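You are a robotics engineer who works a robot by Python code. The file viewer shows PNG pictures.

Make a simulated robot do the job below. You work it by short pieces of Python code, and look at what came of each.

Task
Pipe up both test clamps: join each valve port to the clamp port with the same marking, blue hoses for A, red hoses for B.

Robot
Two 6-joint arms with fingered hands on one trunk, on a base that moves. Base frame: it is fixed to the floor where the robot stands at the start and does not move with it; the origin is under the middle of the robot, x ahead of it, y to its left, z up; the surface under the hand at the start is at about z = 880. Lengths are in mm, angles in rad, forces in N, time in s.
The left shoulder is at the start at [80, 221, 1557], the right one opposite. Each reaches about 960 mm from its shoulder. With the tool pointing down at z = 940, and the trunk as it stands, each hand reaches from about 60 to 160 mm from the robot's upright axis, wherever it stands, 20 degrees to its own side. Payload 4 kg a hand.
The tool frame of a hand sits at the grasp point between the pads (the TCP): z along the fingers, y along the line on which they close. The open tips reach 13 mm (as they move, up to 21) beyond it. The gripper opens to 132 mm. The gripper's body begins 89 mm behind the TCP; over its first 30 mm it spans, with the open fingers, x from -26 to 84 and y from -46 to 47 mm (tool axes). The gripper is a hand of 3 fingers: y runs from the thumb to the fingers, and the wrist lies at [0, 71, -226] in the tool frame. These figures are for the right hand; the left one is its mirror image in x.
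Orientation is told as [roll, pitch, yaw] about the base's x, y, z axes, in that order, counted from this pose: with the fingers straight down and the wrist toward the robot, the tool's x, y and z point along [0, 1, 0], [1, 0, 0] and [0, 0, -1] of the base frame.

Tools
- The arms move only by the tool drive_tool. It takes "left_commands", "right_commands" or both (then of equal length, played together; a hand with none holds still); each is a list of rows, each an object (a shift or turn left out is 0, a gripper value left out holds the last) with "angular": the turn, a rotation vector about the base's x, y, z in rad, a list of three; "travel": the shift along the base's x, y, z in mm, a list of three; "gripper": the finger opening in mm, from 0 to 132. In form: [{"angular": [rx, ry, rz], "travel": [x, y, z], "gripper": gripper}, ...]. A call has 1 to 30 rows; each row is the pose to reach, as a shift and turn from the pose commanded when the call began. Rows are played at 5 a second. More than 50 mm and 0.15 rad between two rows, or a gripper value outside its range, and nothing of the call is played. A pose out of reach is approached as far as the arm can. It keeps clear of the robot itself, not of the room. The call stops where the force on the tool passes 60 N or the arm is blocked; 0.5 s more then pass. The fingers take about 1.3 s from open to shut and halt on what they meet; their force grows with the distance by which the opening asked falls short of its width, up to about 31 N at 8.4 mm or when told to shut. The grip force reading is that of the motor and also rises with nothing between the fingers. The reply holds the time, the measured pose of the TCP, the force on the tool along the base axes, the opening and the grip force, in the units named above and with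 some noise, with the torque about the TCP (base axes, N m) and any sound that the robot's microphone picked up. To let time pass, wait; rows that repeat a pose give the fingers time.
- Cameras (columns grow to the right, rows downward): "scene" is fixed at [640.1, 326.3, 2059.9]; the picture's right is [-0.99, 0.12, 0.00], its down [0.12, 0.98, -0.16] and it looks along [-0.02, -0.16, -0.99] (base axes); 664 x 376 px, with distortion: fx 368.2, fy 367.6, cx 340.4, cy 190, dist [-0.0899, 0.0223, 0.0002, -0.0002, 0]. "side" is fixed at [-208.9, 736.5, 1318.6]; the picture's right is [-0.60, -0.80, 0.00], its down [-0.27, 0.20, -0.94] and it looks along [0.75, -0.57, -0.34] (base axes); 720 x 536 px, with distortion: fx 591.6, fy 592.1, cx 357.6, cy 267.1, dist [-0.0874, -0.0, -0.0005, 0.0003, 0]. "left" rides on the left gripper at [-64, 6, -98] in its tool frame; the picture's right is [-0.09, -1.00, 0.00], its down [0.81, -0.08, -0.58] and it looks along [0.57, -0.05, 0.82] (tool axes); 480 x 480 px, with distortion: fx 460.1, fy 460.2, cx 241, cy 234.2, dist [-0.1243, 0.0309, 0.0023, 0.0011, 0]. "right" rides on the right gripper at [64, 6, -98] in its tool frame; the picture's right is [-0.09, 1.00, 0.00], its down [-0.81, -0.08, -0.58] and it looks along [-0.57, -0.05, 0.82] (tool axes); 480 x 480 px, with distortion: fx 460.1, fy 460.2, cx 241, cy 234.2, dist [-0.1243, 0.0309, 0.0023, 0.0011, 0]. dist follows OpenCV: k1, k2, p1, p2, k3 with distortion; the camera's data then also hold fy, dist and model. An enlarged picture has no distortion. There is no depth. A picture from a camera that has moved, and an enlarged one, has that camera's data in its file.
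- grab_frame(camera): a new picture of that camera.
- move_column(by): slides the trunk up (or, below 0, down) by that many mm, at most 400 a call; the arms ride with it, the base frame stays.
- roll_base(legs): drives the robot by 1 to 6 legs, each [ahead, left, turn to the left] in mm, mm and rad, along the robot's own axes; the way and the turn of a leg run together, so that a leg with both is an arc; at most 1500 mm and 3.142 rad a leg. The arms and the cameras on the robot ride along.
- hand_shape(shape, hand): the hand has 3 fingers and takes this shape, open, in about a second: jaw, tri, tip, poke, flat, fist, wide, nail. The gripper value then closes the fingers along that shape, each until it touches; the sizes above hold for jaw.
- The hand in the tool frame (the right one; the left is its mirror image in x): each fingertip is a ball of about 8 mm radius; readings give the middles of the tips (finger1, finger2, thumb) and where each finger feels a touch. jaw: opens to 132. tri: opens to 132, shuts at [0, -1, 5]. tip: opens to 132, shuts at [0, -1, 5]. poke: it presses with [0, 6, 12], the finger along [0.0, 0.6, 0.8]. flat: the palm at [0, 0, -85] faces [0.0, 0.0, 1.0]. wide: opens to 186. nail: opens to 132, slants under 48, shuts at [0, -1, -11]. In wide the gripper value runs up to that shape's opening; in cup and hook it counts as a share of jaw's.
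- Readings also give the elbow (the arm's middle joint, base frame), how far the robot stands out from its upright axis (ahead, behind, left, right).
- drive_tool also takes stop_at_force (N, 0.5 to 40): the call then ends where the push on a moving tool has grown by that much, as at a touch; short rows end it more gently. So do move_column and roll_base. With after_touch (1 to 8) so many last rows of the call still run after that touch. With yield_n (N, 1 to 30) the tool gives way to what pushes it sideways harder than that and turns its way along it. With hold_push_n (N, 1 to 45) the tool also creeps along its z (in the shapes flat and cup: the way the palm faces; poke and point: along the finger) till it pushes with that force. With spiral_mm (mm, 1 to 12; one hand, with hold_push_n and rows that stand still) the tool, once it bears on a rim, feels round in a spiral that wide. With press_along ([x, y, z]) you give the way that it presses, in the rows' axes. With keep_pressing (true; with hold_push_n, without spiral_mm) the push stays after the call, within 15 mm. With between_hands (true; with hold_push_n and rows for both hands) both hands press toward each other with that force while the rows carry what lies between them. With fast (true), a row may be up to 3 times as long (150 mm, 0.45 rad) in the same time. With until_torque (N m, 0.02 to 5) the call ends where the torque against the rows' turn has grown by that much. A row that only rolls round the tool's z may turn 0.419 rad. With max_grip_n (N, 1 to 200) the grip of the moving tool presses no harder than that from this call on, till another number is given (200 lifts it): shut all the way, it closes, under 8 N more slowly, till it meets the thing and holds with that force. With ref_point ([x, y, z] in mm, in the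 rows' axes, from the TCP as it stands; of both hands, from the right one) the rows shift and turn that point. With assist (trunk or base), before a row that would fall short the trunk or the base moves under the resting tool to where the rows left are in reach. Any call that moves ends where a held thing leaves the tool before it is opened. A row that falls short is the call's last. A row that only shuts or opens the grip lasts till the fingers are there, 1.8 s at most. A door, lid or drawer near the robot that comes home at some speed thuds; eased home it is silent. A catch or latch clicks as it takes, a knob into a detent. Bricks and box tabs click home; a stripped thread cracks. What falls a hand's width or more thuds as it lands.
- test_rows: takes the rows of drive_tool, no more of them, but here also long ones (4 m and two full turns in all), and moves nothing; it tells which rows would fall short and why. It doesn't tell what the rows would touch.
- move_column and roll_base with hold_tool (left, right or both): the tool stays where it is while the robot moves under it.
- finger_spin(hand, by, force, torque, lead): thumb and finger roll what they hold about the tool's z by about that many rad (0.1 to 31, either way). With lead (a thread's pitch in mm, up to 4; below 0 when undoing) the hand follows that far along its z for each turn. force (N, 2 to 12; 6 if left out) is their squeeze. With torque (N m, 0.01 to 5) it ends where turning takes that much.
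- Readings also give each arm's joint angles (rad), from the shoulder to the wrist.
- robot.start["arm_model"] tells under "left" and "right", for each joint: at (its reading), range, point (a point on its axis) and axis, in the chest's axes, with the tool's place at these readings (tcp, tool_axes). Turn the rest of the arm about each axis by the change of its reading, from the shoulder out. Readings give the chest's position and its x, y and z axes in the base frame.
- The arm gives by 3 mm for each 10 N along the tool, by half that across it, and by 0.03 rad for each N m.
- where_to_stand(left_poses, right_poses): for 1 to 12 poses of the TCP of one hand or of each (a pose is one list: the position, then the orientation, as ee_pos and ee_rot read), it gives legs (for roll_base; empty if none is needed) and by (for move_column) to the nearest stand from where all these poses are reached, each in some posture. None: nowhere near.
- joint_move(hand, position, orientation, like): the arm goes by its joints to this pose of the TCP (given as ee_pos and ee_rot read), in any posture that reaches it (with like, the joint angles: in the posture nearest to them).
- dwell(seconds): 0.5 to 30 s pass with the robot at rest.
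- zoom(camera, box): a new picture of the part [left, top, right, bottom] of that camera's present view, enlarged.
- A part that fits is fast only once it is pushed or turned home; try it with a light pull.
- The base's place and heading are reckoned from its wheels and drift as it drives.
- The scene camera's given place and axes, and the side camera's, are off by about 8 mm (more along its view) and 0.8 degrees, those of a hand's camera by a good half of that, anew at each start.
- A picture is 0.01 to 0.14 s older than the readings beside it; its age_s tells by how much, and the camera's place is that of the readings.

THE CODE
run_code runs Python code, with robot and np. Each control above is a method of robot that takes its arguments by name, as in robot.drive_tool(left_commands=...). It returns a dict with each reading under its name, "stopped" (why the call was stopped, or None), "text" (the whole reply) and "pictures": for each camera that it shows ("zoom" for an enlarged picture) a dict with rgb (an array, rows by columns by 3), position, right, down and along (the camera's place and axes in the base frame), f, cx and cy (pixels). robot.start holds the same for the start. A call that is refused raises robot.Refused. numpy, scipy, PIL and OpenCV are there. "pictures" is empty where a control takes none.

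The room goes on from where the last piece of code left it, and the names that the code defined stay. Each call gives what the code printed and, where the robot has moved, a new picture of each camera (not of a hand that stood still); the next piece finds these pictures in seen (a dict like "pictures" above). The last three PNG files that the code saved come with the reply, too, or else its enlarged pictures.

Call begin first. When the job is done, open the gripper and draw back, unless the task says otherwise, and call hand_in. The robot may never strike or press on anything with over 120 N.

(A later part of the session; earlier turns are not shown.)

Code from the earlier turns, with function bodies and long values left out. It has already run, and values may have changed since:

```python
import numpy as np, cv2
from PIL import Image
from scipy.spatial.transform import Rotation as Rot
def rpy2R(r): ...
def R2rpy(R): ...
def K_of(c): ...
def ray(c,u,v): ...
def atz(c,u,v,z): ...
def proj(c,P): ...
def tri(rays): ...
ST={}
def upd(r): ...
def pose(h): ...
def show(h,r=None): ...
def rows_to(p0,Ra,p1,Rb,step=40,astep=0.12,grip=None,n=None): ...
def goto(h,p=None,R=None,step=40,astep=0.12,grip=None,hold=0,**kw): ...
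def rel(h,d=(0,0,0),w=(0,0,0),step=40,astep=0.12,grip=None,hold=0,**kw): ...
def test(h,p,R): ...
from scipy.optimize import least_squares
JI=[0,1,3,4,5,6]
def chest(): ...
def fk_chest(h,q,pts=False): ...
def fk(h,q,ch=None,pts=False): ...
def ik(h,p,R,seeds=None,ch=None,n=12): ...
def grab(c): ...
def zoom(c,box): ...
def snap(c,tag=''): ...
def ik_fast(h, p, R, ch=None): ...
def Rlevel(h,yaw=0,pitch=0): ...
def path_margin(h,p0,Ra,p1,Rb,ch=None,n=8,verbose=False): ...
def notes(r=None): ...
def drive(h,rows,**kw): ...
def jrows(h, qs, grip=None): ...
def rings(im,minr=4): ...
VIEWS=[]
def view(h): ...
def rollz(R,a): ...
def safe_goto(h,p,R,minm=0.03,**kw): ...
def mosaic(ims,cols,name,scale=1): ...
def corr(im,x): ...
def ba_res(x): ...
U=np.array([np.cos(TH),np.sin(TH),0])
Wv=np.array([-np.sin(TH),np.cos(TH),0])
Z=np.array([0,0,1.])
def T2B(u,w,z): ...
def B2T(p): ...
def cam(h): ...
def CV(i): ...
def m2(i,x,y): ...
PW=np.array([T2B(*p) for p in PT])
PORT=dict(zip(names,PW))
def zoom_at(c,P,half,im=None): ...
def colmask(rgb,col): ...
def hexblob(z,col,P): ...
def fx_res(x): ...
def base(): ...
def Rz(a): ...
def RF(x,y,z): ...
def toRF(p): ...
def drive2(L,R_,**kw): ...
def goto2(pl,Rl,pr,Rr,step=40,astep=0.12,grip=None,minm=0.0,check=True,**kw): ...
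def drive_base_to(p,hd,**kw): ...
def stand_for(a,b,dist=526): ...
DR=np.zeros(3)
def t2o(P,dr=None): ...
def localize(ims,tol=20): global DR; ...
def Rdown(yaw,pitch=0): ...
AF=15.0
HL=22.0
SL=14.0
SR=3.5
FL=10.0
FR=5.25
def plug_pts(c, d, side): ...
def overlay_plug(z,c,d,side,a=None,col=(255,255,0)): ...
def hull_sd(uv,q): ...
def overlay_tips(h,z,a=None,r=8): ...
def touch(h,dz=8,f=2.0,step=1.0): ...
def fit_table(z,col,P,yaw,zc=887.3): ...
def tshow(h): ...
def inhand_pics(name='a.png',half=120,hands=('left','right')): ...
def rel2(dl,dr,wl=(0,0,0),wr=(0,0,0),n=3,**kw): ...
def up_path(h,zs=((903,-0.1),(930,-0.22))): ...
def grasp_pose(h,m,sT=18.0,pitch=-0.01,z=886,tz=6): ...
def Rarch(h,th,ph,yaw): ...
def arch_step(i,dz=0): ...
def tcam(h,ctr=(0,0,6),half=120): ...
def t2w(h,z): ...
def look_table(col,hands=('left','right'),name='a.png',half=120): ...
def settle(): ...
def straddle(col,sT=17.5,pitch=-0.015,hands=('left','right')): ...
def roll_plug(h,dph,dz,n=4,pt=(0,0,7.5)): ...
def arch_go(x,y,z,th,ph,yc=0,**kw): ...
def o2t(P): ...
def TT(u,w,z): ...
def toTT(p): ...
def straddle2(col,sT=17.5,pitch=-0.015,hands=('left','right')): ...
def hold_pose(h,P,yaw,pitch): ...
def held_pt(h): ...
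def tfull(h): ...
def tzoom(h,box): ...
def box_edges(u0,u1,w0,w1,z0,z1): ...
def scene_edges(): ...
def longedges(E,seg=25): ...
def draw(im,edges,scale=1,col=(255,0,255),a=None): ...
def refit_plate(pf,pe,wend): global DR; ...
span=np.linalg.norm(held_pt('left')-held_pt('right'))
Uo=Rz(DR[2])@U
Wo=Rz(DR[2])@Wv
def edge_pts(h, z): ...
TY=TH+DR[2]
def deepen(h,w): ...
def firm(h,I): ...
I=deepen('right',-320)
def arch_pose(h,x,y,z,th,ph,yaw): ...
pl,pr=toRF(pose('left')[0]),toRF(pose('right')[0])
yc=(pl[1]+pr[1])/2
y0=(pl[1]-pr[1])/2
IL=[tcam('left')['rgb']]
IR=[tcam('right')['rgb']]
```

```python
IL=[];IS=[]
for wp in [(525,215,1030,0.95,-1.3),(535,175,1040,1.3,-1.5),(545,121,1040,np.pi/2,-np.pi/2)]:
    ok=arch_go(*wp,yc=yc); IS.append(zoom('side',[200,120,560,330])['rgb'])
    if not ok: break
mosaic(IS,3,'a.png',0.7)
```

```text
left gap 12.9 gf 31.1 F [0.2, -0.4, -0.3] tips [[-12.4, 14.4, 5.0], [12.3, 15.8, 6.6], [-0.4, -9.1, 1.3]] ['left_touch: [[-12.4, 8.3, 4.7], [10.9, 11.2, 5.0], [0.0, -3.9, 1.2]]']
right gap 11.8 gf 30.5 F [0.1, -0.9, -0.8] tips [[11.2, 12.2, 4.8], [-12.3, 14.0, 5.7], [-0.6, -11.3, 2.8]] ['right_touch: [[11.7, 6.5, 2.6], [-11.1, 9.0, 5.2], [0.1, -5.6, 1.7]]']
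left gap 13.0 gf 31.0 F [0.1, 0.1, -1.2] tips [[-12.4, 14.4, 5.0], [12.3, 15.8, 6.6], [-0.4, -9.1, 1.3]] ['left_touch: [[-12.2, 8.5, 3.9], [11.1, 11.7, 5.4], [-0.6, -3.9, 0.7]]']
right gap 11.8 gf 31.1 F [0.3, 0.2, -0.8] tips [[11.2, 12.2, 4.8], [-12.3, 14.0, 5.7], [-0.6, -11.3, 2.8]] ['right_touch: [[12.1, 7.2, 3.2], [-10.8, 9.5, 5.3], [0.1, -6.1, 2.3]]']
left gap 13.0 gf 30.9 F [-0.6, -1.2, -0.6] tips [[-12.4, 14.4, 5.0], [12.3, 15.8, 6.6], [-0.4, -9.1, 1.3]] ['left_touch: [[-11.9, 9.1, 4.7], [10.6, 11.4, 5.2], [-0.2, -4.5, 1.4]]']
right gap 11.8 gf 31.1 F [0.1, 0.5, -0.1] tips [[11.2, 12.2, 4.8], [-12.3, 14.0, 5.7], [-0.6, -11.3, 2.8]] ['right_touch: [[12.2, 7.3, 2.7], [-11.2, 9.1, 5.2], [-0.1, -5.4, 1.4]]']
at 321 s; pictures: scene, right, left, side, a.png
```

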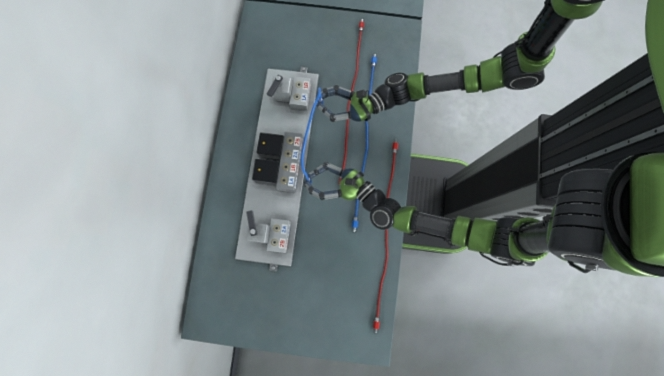

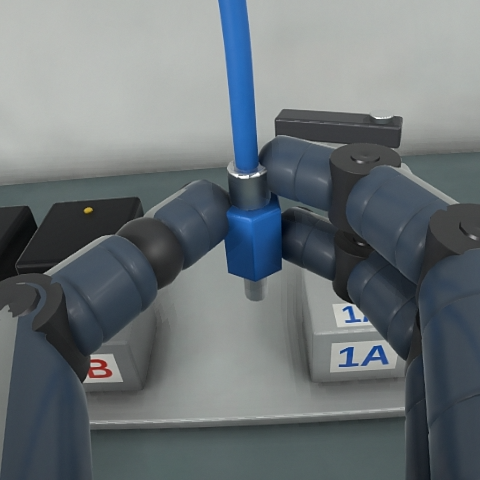

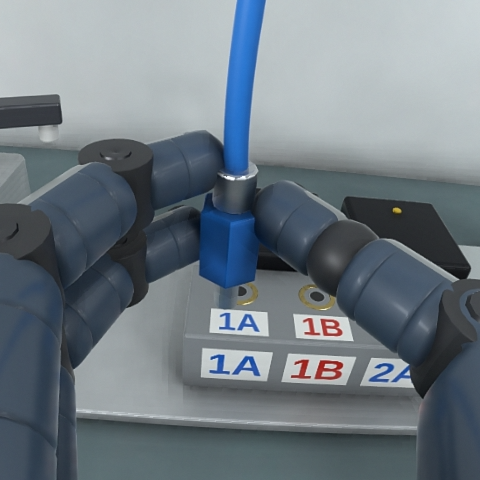

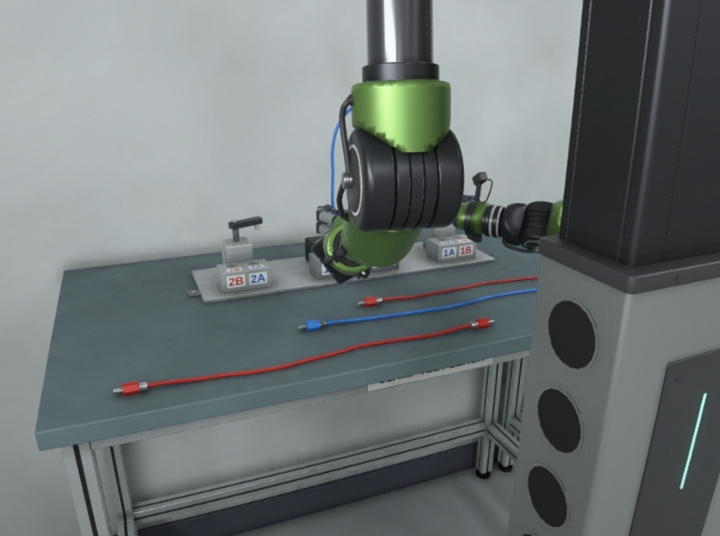

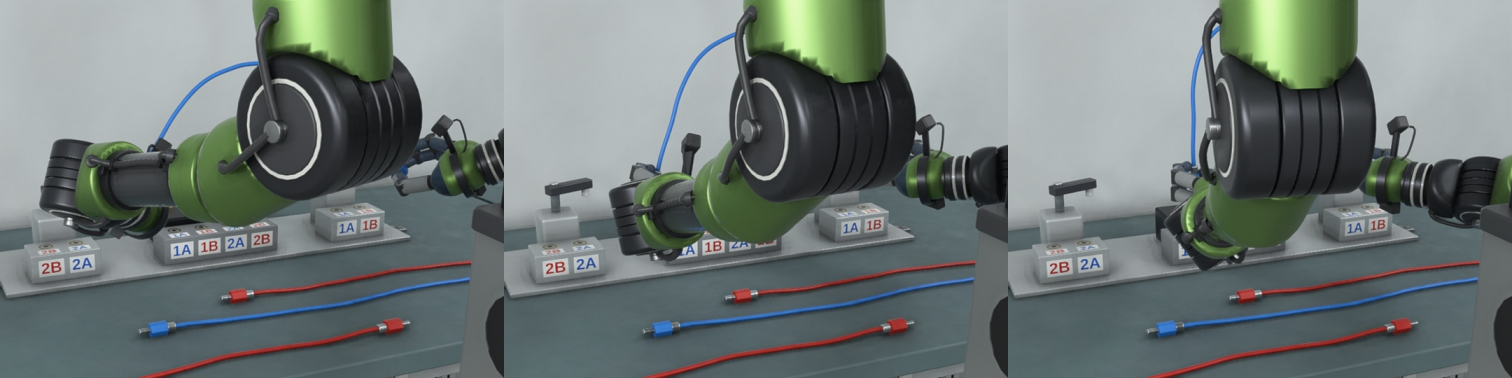

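```python
from scipy.ndimage import map_coordinates
def ih_model(h,x):
    s=1 if h=='left' else -1
    d=np.array([s*1.,x[3],x[4]]); d/=np.linalg.norm(d)
    side=np.array([0,np.sin(x[5]),-np.cos(x[5])])
    return np.array(x[:3],float),d,side
def edge_samples(z,m):
    c_,d,side=m; P=plug_pts(*m); C=z['position']; a=side-d*(side@d); a/=np.linalg.norm(a); b=np.cross(d,a); segs=[]
    fv=[]
    for i in range(6):
        t=(i+0.5)*np.pi/3; n=a*np.cos(t)+b*np.sin(t); fv.append(n@(C-(c_+n*AF/2))>0)
    for i in range(6):
        j=(i+1)%6
        if fv[i]: segs.append((P['h0'][i],P['h0'][j],6,'front')); segs.append((P['h1'][i],P['h1'][j],0,'rear'))
        if fv[i] or fv[i-1]: segs.append((P['h0'][i],P['h1'][i],10,'long'))
    pts=[];tan=[]
    for p,q,n,k in segs:
        for t in (np.linspace(0.15,0.85,n) if n else []): pts.append(p+(q-p)*t); tan.append((q-p)/np.linalg.norm(q-p))
    v=C-c_; v=v-d*(v@d); v/=np.linalg.norm(v); l=np.cross(d,v)
    for sg in (1,-1):
        for s in np.linspace(HL/2+7,HL/2+SL-1.5,5): pts.append(c_+d*s+l*sg*SR); tan.append(d)
        for s in np.linspace(-HL/2-FL+1.5,-HL/2-1,5): pts.append(c_+d*s+l*sg*FR); tan.append(d)
    for t in np.linspace(-0.9,0.9,7):
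        r=v*np.cos(t)+l*np.sin(t); tg=-v*np.sin(t)+l*np.cos(t)
        pts.append(c_+d*(HL/2+SL-0.6)+r*SR); tan.append(tg)
        pts.append(c_+d*(-HL/2)+r*FR); tan.append(tg)
    return np.array(pts),np.array(tan)
def fit_hand(h,z,x0=None,verbose=True):
    s=1 if h=='left' else -1
    prior=np.array([s*8.,2.3,3.3,0,0,0]); sig=np.array([4,2,1.0,.1,.06,.3])
    x=prior.copy() if x0 is None else np.array(x0,float)
    img=cv2.GaussianBlur(z['rgb'].astype(np.float32),(0,0),1.0)
    for rng_ in (14,10,7,5,4,3):
        m=ih_model(h,x); P,T=edge_samples(z,m); uv=proj(z,P); t2=proj(z,P+T*0.5)-uv; t2/=np.linalg.norm(t2,axis=1)[:,None]; N=np.stack([-t2[:,1],t2[:,0]],1)
        off=np.arange(-rng_,rng_+0.1,0.5); Q=uv[:,None]+N[:,None]*off[None,:,None]
        prof=0
        for k in (-2,0,2):
            QQ=Q+t2[:,None]*k; prof=prof+np.stack([map_coordinates(img[...,c],[QQ[...,1],QQ[...,0]],order=1,mode='nearest') for c in range(3)],-1)/3
        g=np.linalg.norm(np.gradient(prof,axis=1),axis=2)*2; gw=g*np.exp(-0.5*(off/rng_)**2); k=gw.argmax(1); w=np.clip(g[np.arange(len(k)),k]/6,0,1); tgt=uv+N*off[k][:,None]
        c0,d0,s0=m; a0=s0-d0*(s0@d0); a0/=np.linalg.norm(a0); B0=np.stack([d0,a0,np.cross(d0,a0)],1); L=(P-c0)@B0
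        def f(y):
            c1,d1,s1=ih_model(h,y); a1=s1-d1*(s1@d1); a1/=np.linalg.norm(a1); B1=np.stack([d1,a1,np.cross(d1,a1)],1)
            r=np.einsum('ij,ij->i',proj(z,c1+L@B1.T)-tgt,N)*w/2.0; fs=max(0.6,rng_/8)
            return np.r_[np.sign(r)*fs*np.sqrt(np.log1p((r/fs)**2)),(y-prior)/sig]
        o=least_squares(f,x); x=o.x
    if verbose: print(h,x[:3],'tilt y,z deg',np.degrees(x[3:5]),'spin',np.degrees(x[5]).round(1),'cost',round(o.cost,1))
    return x
IH={}
def inhand(h,x0=None):
    s=1 if h=='left' else -1
    z=tcam(h,(s*8,2,3),85); IH[h]=fit_hand(h,z,x0); return z,overlay_plug(z,*ih_model(h,IH[h]))
ims=[]
for h in ('left','right'):
    z,a=inhand(h); ims+=[z['rgb'],a]
mosaic(ims,2,'a.png',1.4)
```

```text
left [7.97 3.86 3.18] tilt y,z deg [-0.1   0.68] spin -16.2 cost 6.2
right [-5.97  0.92  2.29] tilt y,z deg [-0.43  3.36] spin 0.9 cost 7.1
at 321 s; pictures: a.png
```

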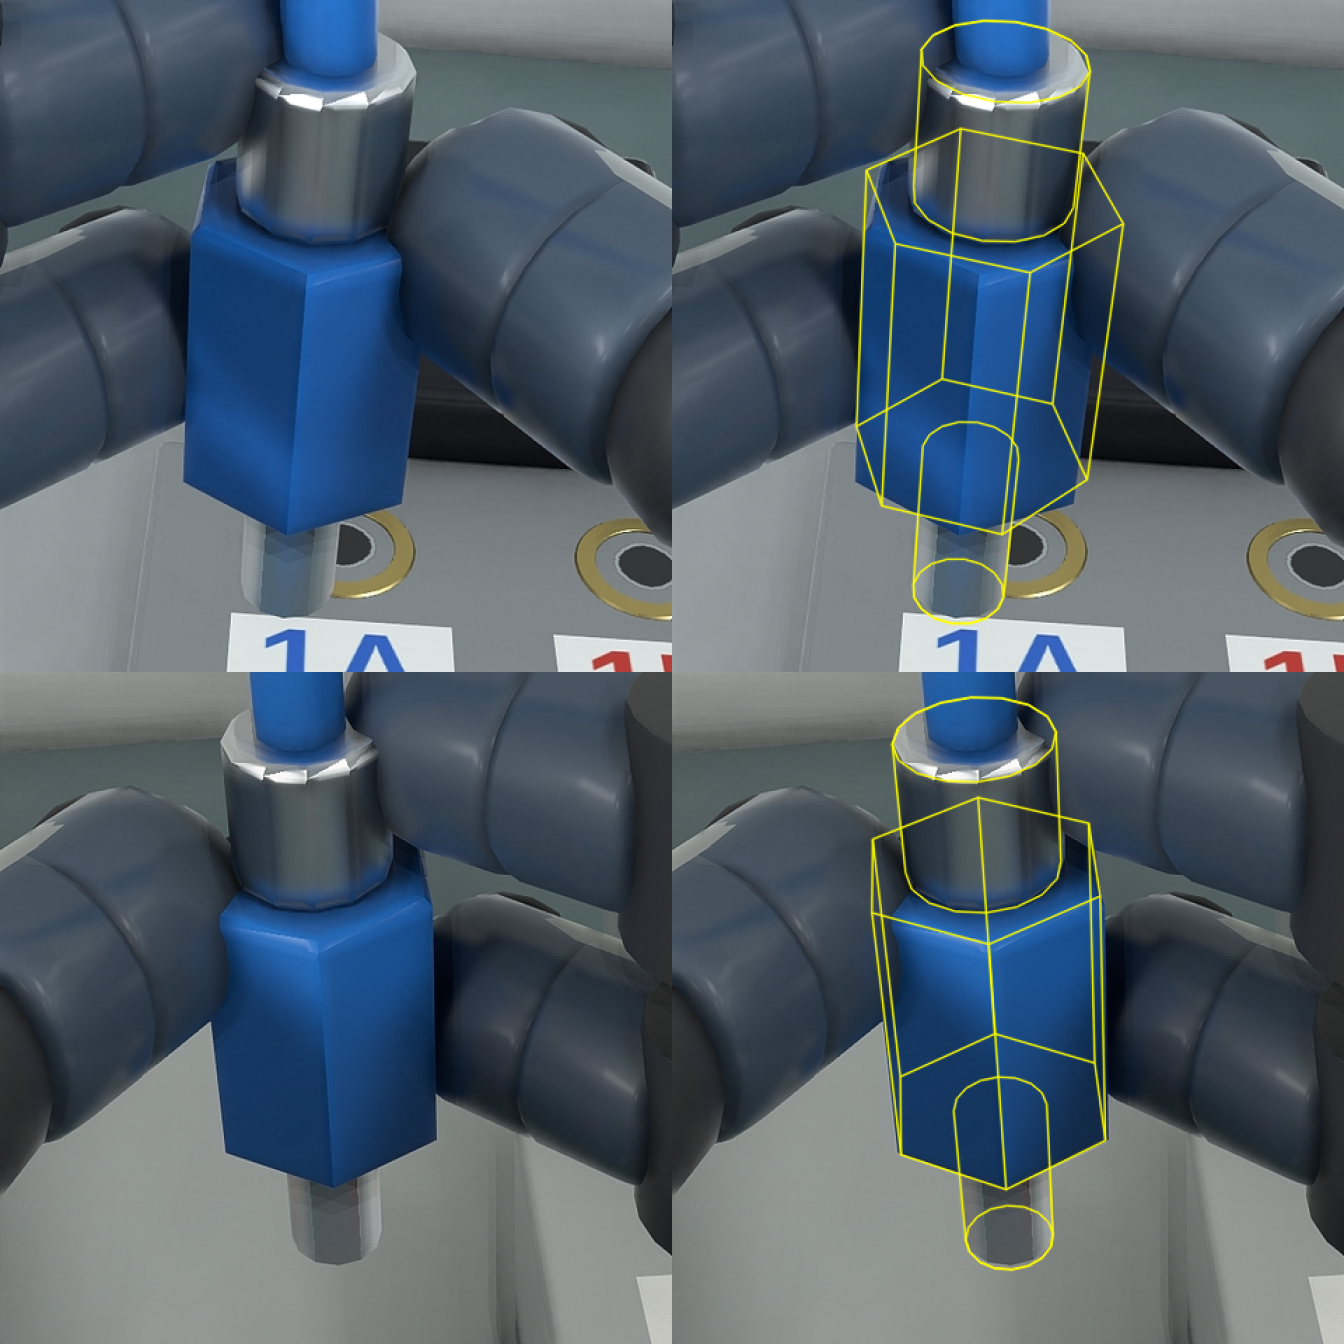

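```python
_fit=fit_hand
def edge_score(h,z,x):
    img=cv2.GaussianBlur(z['rgb'].astype(np.float32),(0,0),1.2)
    P,T=edge_samples(z,ih_model(h,x)); uv=proj(z,P); t2=proj(z,P+T*0.5)-uv; t2/=np.linalg.norm(t2,axis=1)[:,None]; N=np.stack([-t2[:,1],t2[:,0]],1)
    sm=lambda Q: np.stack([map_coordinates(img[...,c],[Q[:,1],Q[:,0]],order=1,mode='nearest') for c in range(3)],-1)
    return np.mean(np.clip(np.linalg.norm(sm(uv+2*N)-sm(uv-2*N),axis=1)/20,0,1))
def inhand(h,x0=None):
    s=1 if h=='left' else -1
    z=tcam(h,(s*8,2,3),85)
    starts=[x0] if x0 is not None else [[s*a,b,3,0,0,0] for a in (6,8.5,11) for b in (0.5,2,3.5)]
    xs=[_fit(h,z,x,verbose=False) for x in starts]; sc=[edge_score(h,z,x) for x in xs]; x=xs[int(np.argmax(sc))]
    print(h,x[:3],'tilt y,z deg',np.degrees(x[3:5]),'spin',np.degrees(x[5]).round(1),'score',round(max(sc),2))
    IH[h]=x; return z,overlay_plug(z,*ih_model(h,x))
mosaic([inhand(h)[1] for h in ('left','right')],2,'a.png',1.4)
def chest_at(u,w,zc,yaw=None):
    yaw=TY if yaw is None else yaw
    return TT(u,w,zc)+Rz(yaw)@np.array([5,0,0]),Rz(yaw)
for ub in (-630,-680,-730):
  for zc in (1420,1380,1340):
    out=[]
    for h,w,yw in (('left',219,0),('right',-22,0)):
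        ch=chest_at(ub,98,zc); s=ik_fast(h,TT(-3,w,947),Rlevel(h,TY+yw),ch)
        if s: 
            q=s[0][0]; P=fk(h,q,ch,True)[2]; out.append((q[JI].round(2).tolist(),toTT(P[3]).round(0).tolist()))
    print(ub,zc,out)
```

```text
left [6.58 4.02 1.43] tilt y,z deg [-0.46  1.77] spin 3.5 score 0.91
right [-5.82  0.94  2.11] tilt y,z deg [-0.5   3.43] spin 0.9 score 0.9
-630 1420 [([-0.09, -0.12, 1.52, 1.81, -0.63, -0.3], [-558.0, 320.0, 1044.0]), ([-0.09, -0.12, 1.52, 1.82, -0.63, -0.3], [-557.0, -124.0, 1044.0])]
-630 1380 [([-0.09, -0.15, 1.66, 1.65, -0.61, -0.1], [-567.0, 320.0, 1004.0]), ([-0.09, -0.15, 1.66, 1.65, -0.61, -0.1], [-567.0, -124.0, 1004.0])]
-630 1340 [([-0.09, -0.16, 1.79, 1.48, -0.61, 0.11], [-571.0, 321.0, 964.0]), ([-0.09, -0.16, 1.79, 1.48, -0.61, 0.11], [-571.0, -125.0, 964.0])]
-680 1420 [([-0.08, 0.01, 1.37, 1.82, -0.64, -0.31], [-557.0, 316.0, 1046.0]), ([-0.08, 0.01, 1.37, 1.82, -0.64, -0.31], [-557.0, -119.0, 1046.0])]
-680 1380 [([-0.08, -0.01, 1.52, 1.65, -0.62, -0.1], [-567.0, 316.0, 1005.0]), ([-0.08, -0.01, 1.52, 1.65, -0.62, -0.1], [-567.0, -120.0, 1005.0])]
-680 1340 [([-0.08, -0.03, 1.65, 1.49, -0.62, 0.1], [-571.0, 317.0, 965.0]), ([-0.08, -0.03, 1.65, 1.49, -0.62, 0.1], [-571.0, -121.0, 965.0])]
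-730 1420 [([-0.07, 0.16, 1.2, 1.85, -0.66, -0.35], [-554.0, 312.0, 1056.0]), ([-0.07, 0.16, 1.2, 1.85, -0.66, -0.35], [-554.0, -116.0, 1056.0])]
-730 1380 [([-0.07, 0.12, 1.36, 1.69, -0.63, -0.14], [-565.0, 313.0, 1013.0]), ([-0.07, 0.12, 1.36, 1.69, -0.63, -0.14], [-565.0, -117.0, 1013.0])]
-730 1340 [([-0.07, 0.11, 1.5, 1.52, -0.63, 0.06], [-571.0, 313.0, 972.0]), ([-0.07, 0.11, 1.49, 1.52, -0.63, 0.06], [-571.0, -117.0, 972.0])]
at 321 s; pictures: a.png
```

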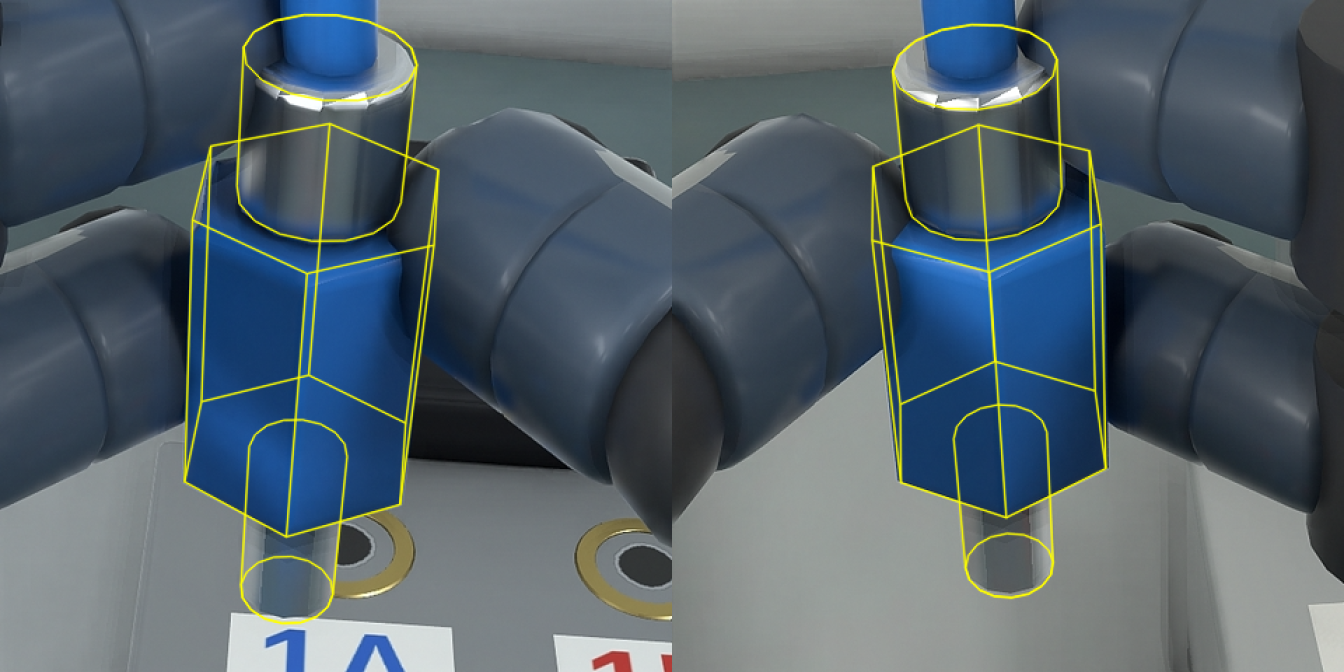

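```python
drive_base_to(TT(-645,105,0),base()[1]); hd=base()[1]
r=upd(robot.move_column(by=-200,hold_tool='both')); notes(); print(r['stopped'],ST['chest position'])
show('left');show('right'); print(ST['left_joint angles'],ST['right_joint angles'])
def tip_tool(h): c_,d,_=ih_model(h,IH[h]); return c_+d*(HL/2+SL),d
def plug_pose(h,tipw,yaw,k=0.75):
    t,d=tip_tool(h); s=1 if h=='left' else -1
    dd=np.array([s,d[1],d[2]*k]); dd/=np.linalg.norm(dd)
    R=Rlevel(h,yaw); a=R@dd; w=np.cross(a,-Z); R=Rot.from_rotvec(w/np.linalg.norm(w)*np.arcsin(np.linalg.norm(w))).as_matrix()@R
    return np.array(tipw)-R@t,R
def tipw(h): p,R=pose(h); return p+R@tip_tool(h)[0]
print(toTT(tipw('left')),toTT(tipw('right')))
goto2(*plug_pose('left',TT(-45,219,975),TY),*plug_pose('right',TT(-45,-22,975),TY),step=15)
settle()
localize([t2w(h,tfull(h)) for h in ('left','right')])
```

```text
base [171.5, 290.4, -0.255] None
None [171.5, 289.0, 1383.8]
left pos [ 720.8  258.4 1041.2] rot [-1.569, 0.006, 1.312] F [0.3, 0.4, -0.5] T [-0.01, -0.02, -0.02] gap 13.0 gf 31.3 stopped None
right pos [ 661.1   29.8 1042. ] rot [1.57, -0.003, -1.82] F [-0.9, -0.2, -0.6] T [-0.02, -0.03, 0.03] gap 11.9 gf 31.3 stopped None
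[-0.164, -0.384, 0.0, 2.121, 1.304, -0.555, 0.319] [-0.099, -0.386, 0.0, 2.124, 1.333, -0.627, 0.286]
[-101.57  222.14 1009.61] [ -98.83  -18.54 1011.22]
no rings
at 329 s; pictures: scene, right, left, side
```

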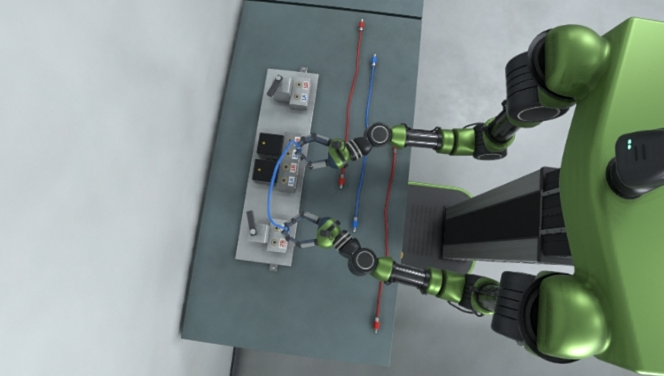

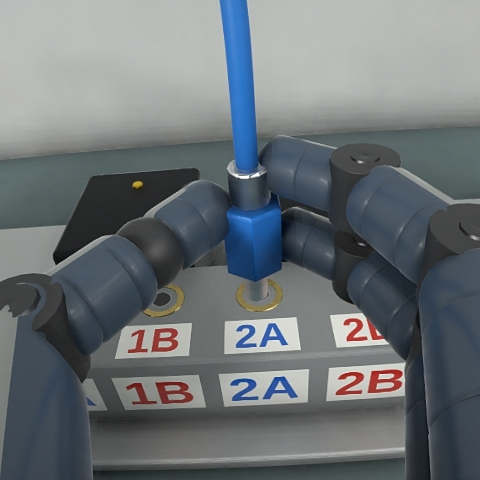

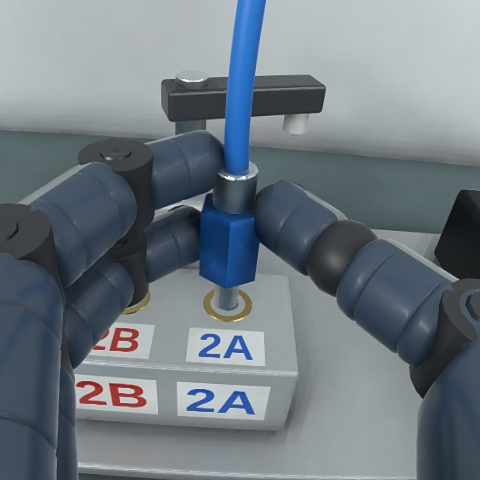

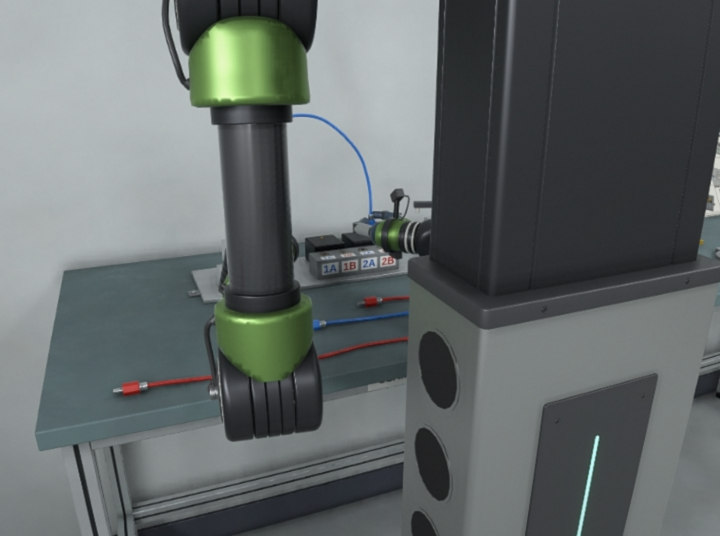

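```python
def atz_many(c,uv,z):
    K,d=K_of(c); p=cv2.undistortPointsIter(np.asarray(uv,float).reshape(-1,1,2),K,d,None,None,(3,50,1e-9))[:,0]
    r=np.outer(p[:,0],c['right'])+np.outer(p[:,1],c['down'])+np.array(c['along']); o=np.array(c['position'])
    return o+r*((z-o[2])/r[:,2])[:,None]
def ymask(rgb):
    g=cv2.GaussianBlur(rgb.astype(np.float32),(0,0),0.8)
    s=(np.minimum(g[...,0],g[...,1])-g[...,2])/(g.sum(2)/3+20)
    return (s>0.14)&(g[...,0]>g[...,1]*0.95)
def ring_fit(z,P,zz=927.7,rad=None,lim=19):
    m=ymask(z['rgb']).astype(np.uint8); cs,_=cv2.findContours(m,cv2.RETR_LIST,cv2.CHAIN_APPROX_NONE)
    cs=[c_[:,0] for c_ in cs if len(c_)>25]
    if not cs: return None
    q=atz_many(z,np.vstack(cs),zz)[:,:2]; q=q[np.linalg.norm(q-P[:2],axis=1)<lim]
    if len(q)<40: return None
    best=None
    def f(x):
        r=np.linalg.norm(q-x[:2],axis=1); a,b=(x[2],x[3]) if rad is None else (rad[0]*x[2]+x[3],rad[1]*x[2]-x[3])
        e=np.where(np.abs(r-a)<np.abs(r-b),r-a,r-b)
        return e if rad is None else np.r_[e,(x[2]-1)*20,x[3]*2]
    for dx in (-4,0,4):
      for dy in (-4,0,4):
        x=np.r_[P[0]+dx,P[1]+dy,(7,10) if rad is None else (1,0)]
        for fs in (1.0,0.2): o=least_squares(f,x,loss='cauchy',f_scale=fs); x=o.x
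        if best is None or o.cost<best.cost: best=o
    return best.x,np.mean(np.abs(best.fun)<0.3)
for i in (1,3,8,11):
    z=CV(i)
    for r_ in VIEWS[i]['rings'][:2]: print(ring_fit(z,PW[r_['id']])[0][2:],end=' ')
print()
RR=(7.0,10.0)
def port_w(n): return t2o(PORT[n])
def aim(h,n,half=75,fit=True):
    s=1 if h=='left' else -1
    if fit: inhand(h,IH[h])
    p,R=pose(h); t=tip_tool(h)[0]; P=port_w(n); Pt=R.T@(P-p)
    zt=tcam(h,(t+Pt)/2,half); z=t2w(h,zt); x,q=ring_fit(z,P,rad=RR)
    c_=np.r_[x[:2],927.7]; e=c_-tipw(h)
    a=overlay_plug(zt,*ih_model(h,IH[h])); tt=np.linspace(0,2*np.pi,60)
    for r_ in (RR[0],RR[1],3.5): cv2.polylines(a,[np.round(proj(z,c_+r_*x[2]*np.stack([np.cos(tt),np.sin(tt),0*tt],1))*16).astype(np.int32)],True,(255,0,255),1,cv2.LINE_AA,4)
    print(h,n,'ring',toTT(c_),'scale',x[2].round(3),'q',round(q,2),'err u,w,z',np.array([e@Uo,e@Wo,e[2]]))
    return e,c_,zt['rgb'],a
Uo=Rz(DR[2])@U; Wo=Rz(DR[2])@Wv
A=[aim('left','c2A'),aim('right','v2A')]
goto2(*plug_pose('left',A[0][1]+Z*25,TY),*plug_pose('right',A[1][1]+Z*25,TY),step=10,stop_at_force=4)
goto2(*plug_pose('left',A[0][1]+Z*12,TY),*plug_pose('right',A[1][1]+Z*12,TY),step=4,stop_at_force=3)
settle(); show('left');show('right')
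A=[aim('left','c2A'),aim('right','v2A')]
mosaic([A[0][2],A[0][3],A[1][2],A[1][3]],2,'a.png')
Image.fromarray(zoom('side',[180,200,460,340])['rgb']).save('b.png')
```

```text
[ 7.65 10.44] [ 7.64 10.35] [ 7.33 10.52] [ 7.43 10.44] [ 7.7  10.16] [ 7.73 10.12] [ 7.58 10.29] [ 7.59 10.3 ] 
left [6.61 4.   1.44] tilt y,z deg [-0.41  1.76] spin 3.6 score 0.91
left c2A ring [ -0.56 217.85 927.7 ] scale 1.059 q 0.92 err u,w,z [ 43.82  -2.1  -45.48]
right [-5.99  1.08  2.32] tilt y,z deg [-0.95  3.22] spin 0.2 score 0.87
right v2A ring [  2.37 -22.02 927.7 ] scale 1.07 q 0.93 err u,w,z [ 45.4   -0.73 -46.52]
left pos [818.1 227.2 969.7] rot [-1.551, -0.013, 1.309] F [0.8, 0.7, -1.1] T [0.02, 0.01, -0.01] gap 13.0 gf 31.1 stopped None
right pos [758.5   1.7 971.8] rot [1.526, -0.019, -1.832] F [0.0, -0.3, -0.6] T [0.03, 0.0, 0.02] gap 11.9 gf 31.3 stopped None
left [6.89 4.01 1.77] tilt y,z deg [-0.48  1.77] spin 3.5 score 0.92
left c2A ring [  0.63 217.57 927.7 ] scale 1.064 q 0.96 err u,w,z [  0.37  -0.1  -10.13]
right [-5.68  1.12  2.06] tilt y,z deg [-1.01  2.88] spin -0.1 score 0.92
right v2A ring [  1.61 -21.67 927.7 ] scale 1.081 q 0.94 err u,w,z [  0.74  -0.63 -13.36]
at 334 s; pictures: scene, right, left, side, a.png, b.png
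```

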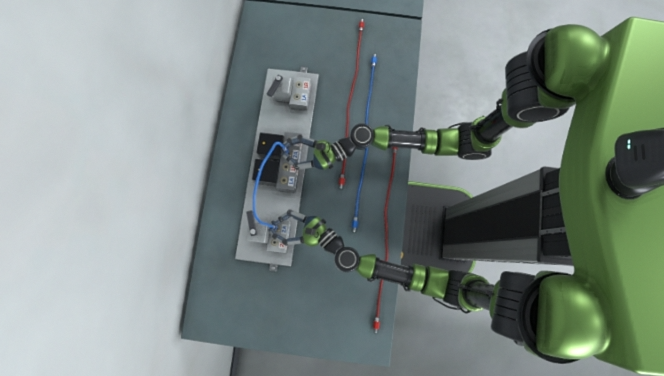

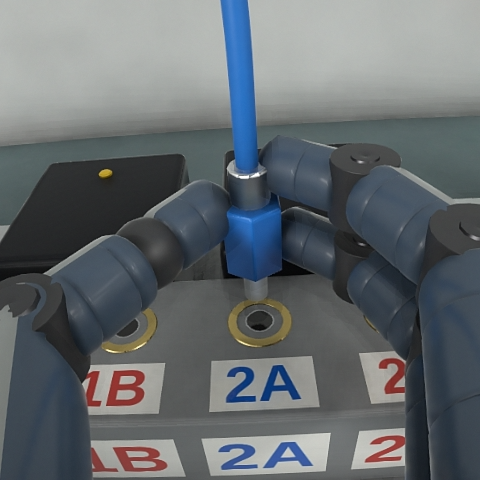

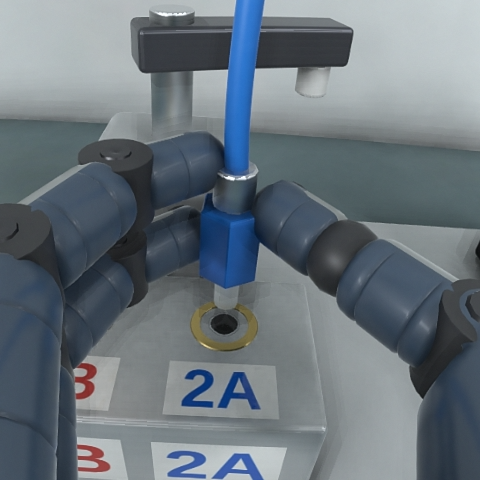

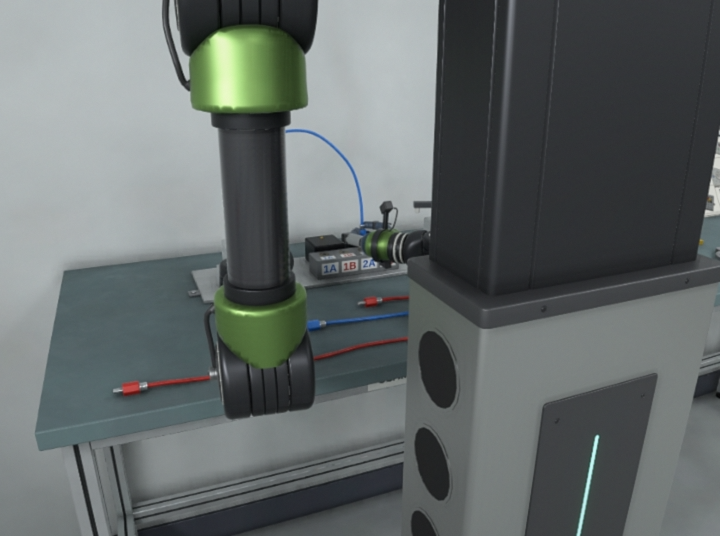

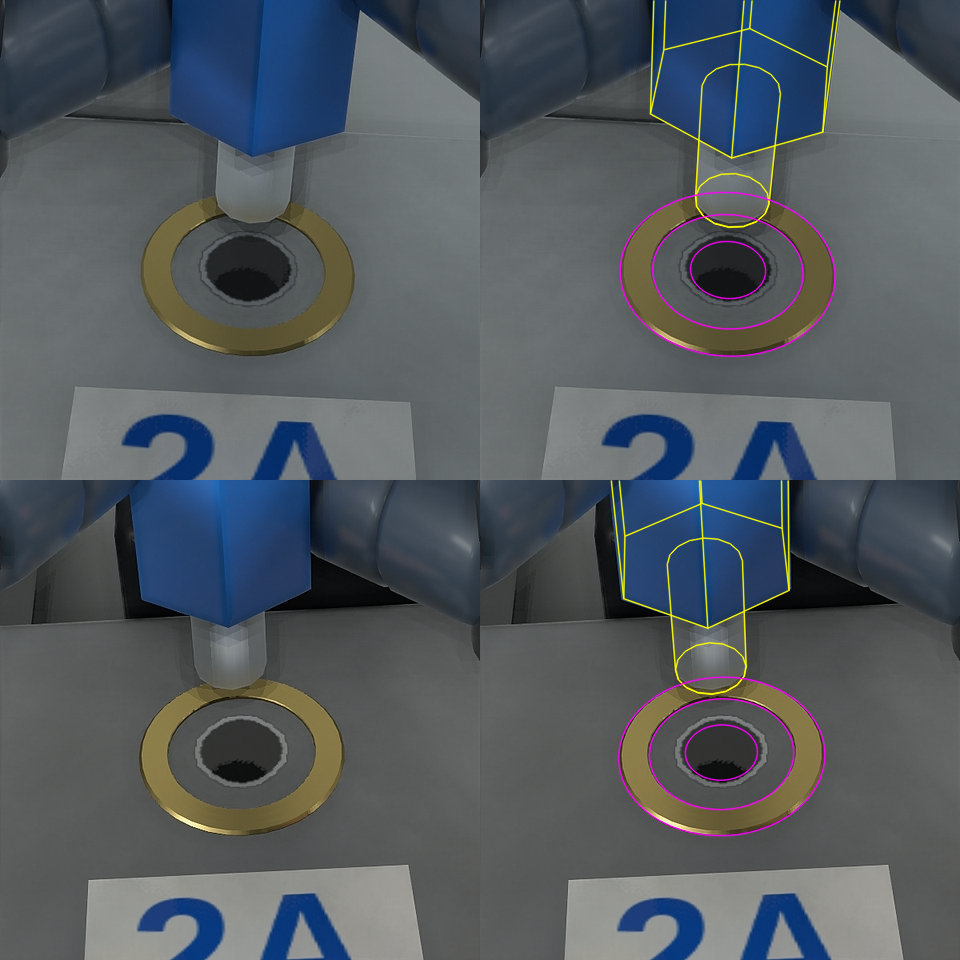

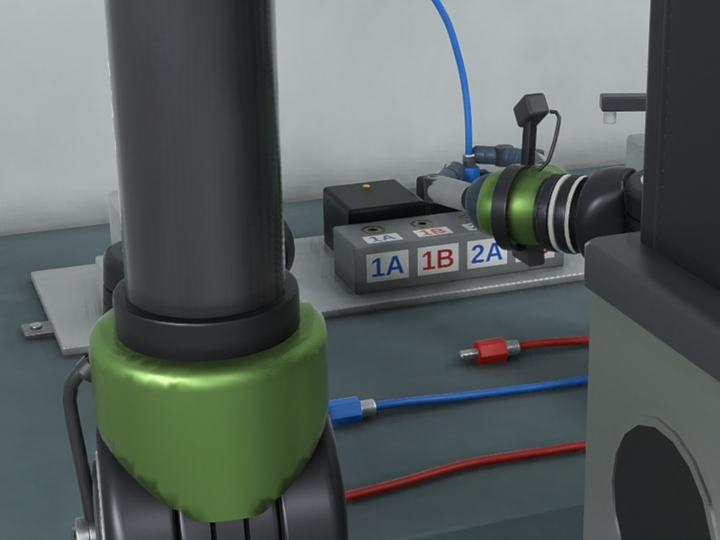

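```python
RR=(7.5,10.5)
def nudge(h,e,dz,**kw):
    r=rel(h,(e[0],e[1],dz),step=kw.pop('step',1.5),**kw); settle(); return r
h='left';n='c2A'
e,c_,_,a0=aim(h,n); nudge(h,e,e[2]+4,stop_at_force=3)
e,c_,_,a1=aim(h,n); nudge(h,e,0)
e,c_,_,a2=aim(h,n)
r=nudge(h,(0,0),e[2]-5,step=1,stop_at_force=4); show(h); tshow(h)
e,c_,b3,a3=aim(h,n,fit=False)
mosaic([a1,a2,b3,a3],2,'a.png')
```

```text
left [6.93 4.   1.83] tilt y,z deg [-0.47  1.73] spin 3.6 score 0.93
left c2A ring [  0.63 217.57 927.7 ] scale 1.005 q 0.96 err u,w,z [  0.34  -0.1  -10.09]
left [6.79 4.03 1.62] tilt y,z deg [-0.53  1.85] spin 3.4 score 0.94
left c2A ring [  2.41 218.03 927.7 ] scale 1.013 q 0.77 err u,w,z [ 0.65 -0.62 -5.04]
left [6.74 4.03 1.56] tilt y,z deg [-0.53  1.83] spin 3.4 score 0.93
left c2A ring [  0.93 216.25 927.7 ] scale 1.01 q 0.79 err u,w,z [ 0.18  0.64 -4.79]
  > stopped in row 5 (left hand): the force on the tool changed by as much as was asked; the commanded pose now lies on the row's line, as far along as the tool got
STOPPED stopped in row 5 (left hand): the force on the tool changed by as much as was asked; the commanded pose now lies on the row's line, as far along as the tool got
left pos [818.3 225.6 964.8] rot [-1.553, -0.013, 1.307] F [0.6, 0.0, 0.8] T [0.03, -0.02, 0.02] gap 13.0 gf 31.0 stopped None
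left gap 13.0 gf 31.0 F [0.6, 0.0, 0.8] tips [[-12.4, 14.4, 5.0], [12.3, 15.8, 6.6], [-0.4, -9.1, 1.3]] ['left_touch: [[-11.7, 8.5, 3.5], [11.0, 11.9, 5.2], [0.3, -3.2, 1.0]]']
left c2A ring [  1.91 217.54 927.7 ] scale 1.02 q 0.79 err u,w,z [ 1.16  1.36 -5.39]
at 339 s; pictures: scene, left, side, a.png
```

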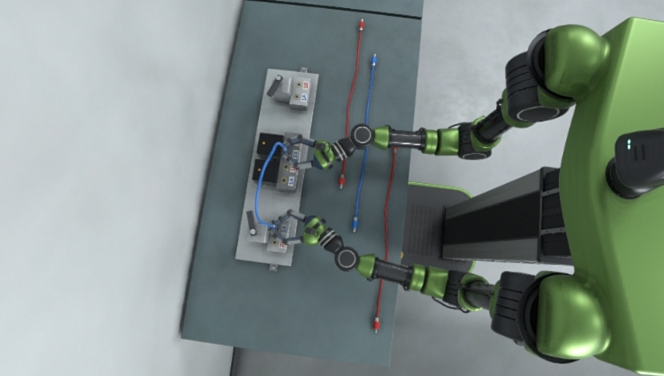

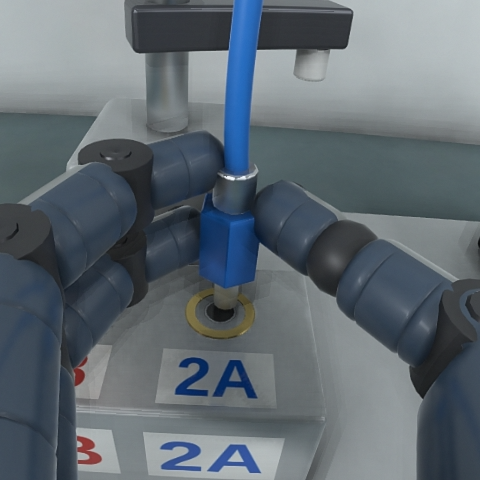

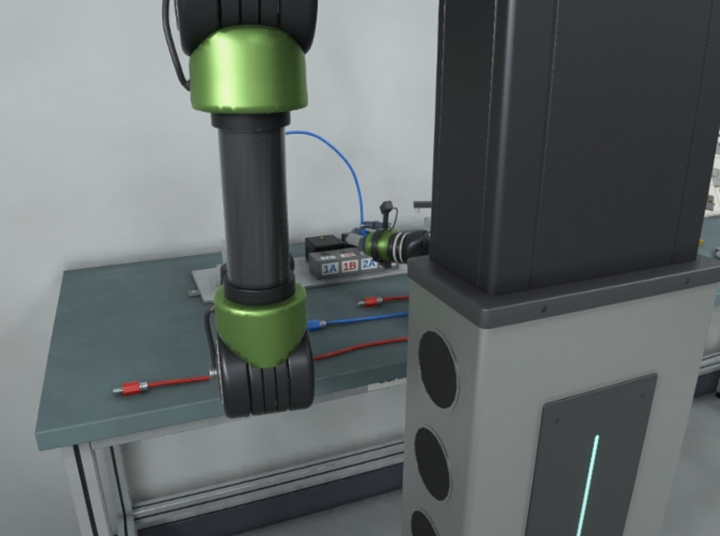

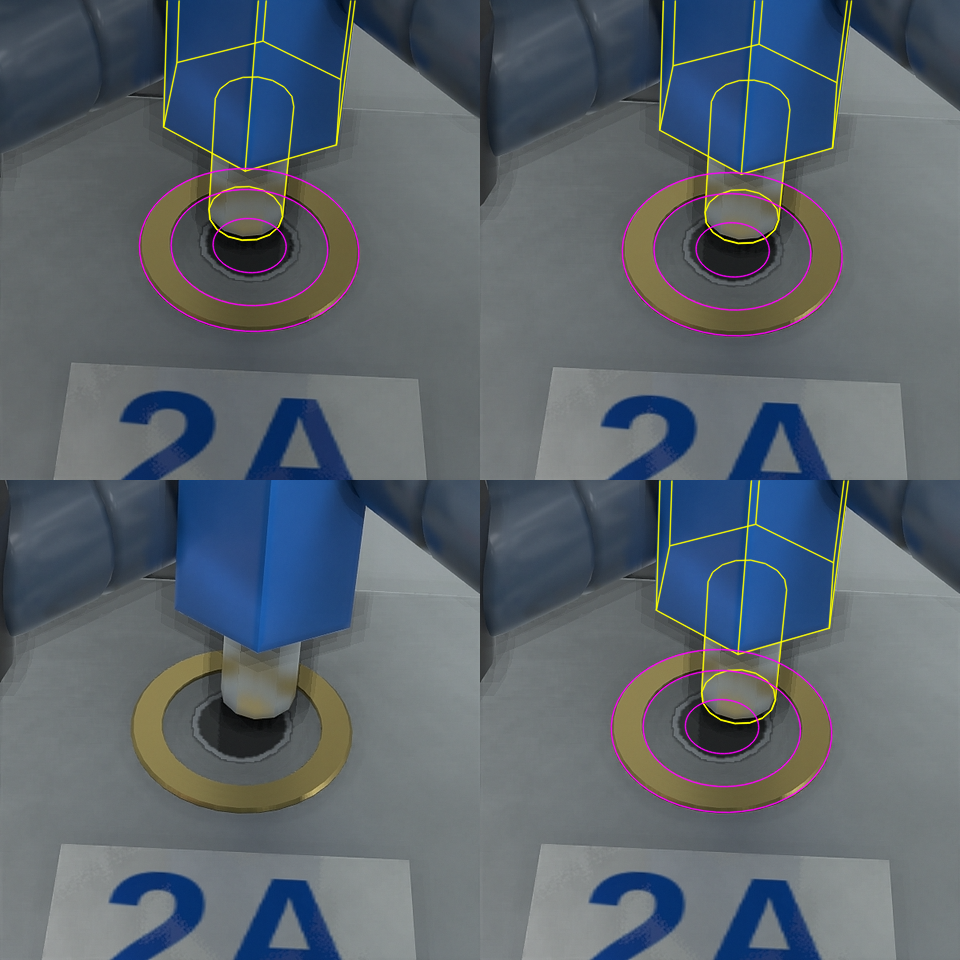

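```python
r=drive(h,[{}]*8,hold_push_n=3,press_along=[0,0,-1],keep_pressing=True); show(h)
print([l for l in r['text'].split('\n') if 'mean' in l])
e,c_,b3,a3=aim(h,n,fit=False); show(h)
mosaic([b3,a3],2,'a.png',1.4)
```

```text
left pos [818.2 225.9 964.7] rot [-1.553, -0.013, 1.307] F [0.3, 1.0, 2.9] T [0.05, -0.02, 0.01] gap 13.0 gf 30.8 stopped None
['left_mean force: [0.08, -0.04, 2.44]', 'right_mean force: [-0.03, -0.24, -0.26]']
left c2A ring [  1.91 217.48 927.7 ] scale 1.02 q 0.78 err u,w,z [ 1.33  1.04 -5.29]
left pos [818.2 225.9 964.7] rot [-1.553, -0.013, 1.307] F [0.3, 1.0, 2.9] T [0.05, -0.02, 0.01] gap 13.0 gf 30.8 stopped None
at 341 s; pictures: scene, side, a.png
```

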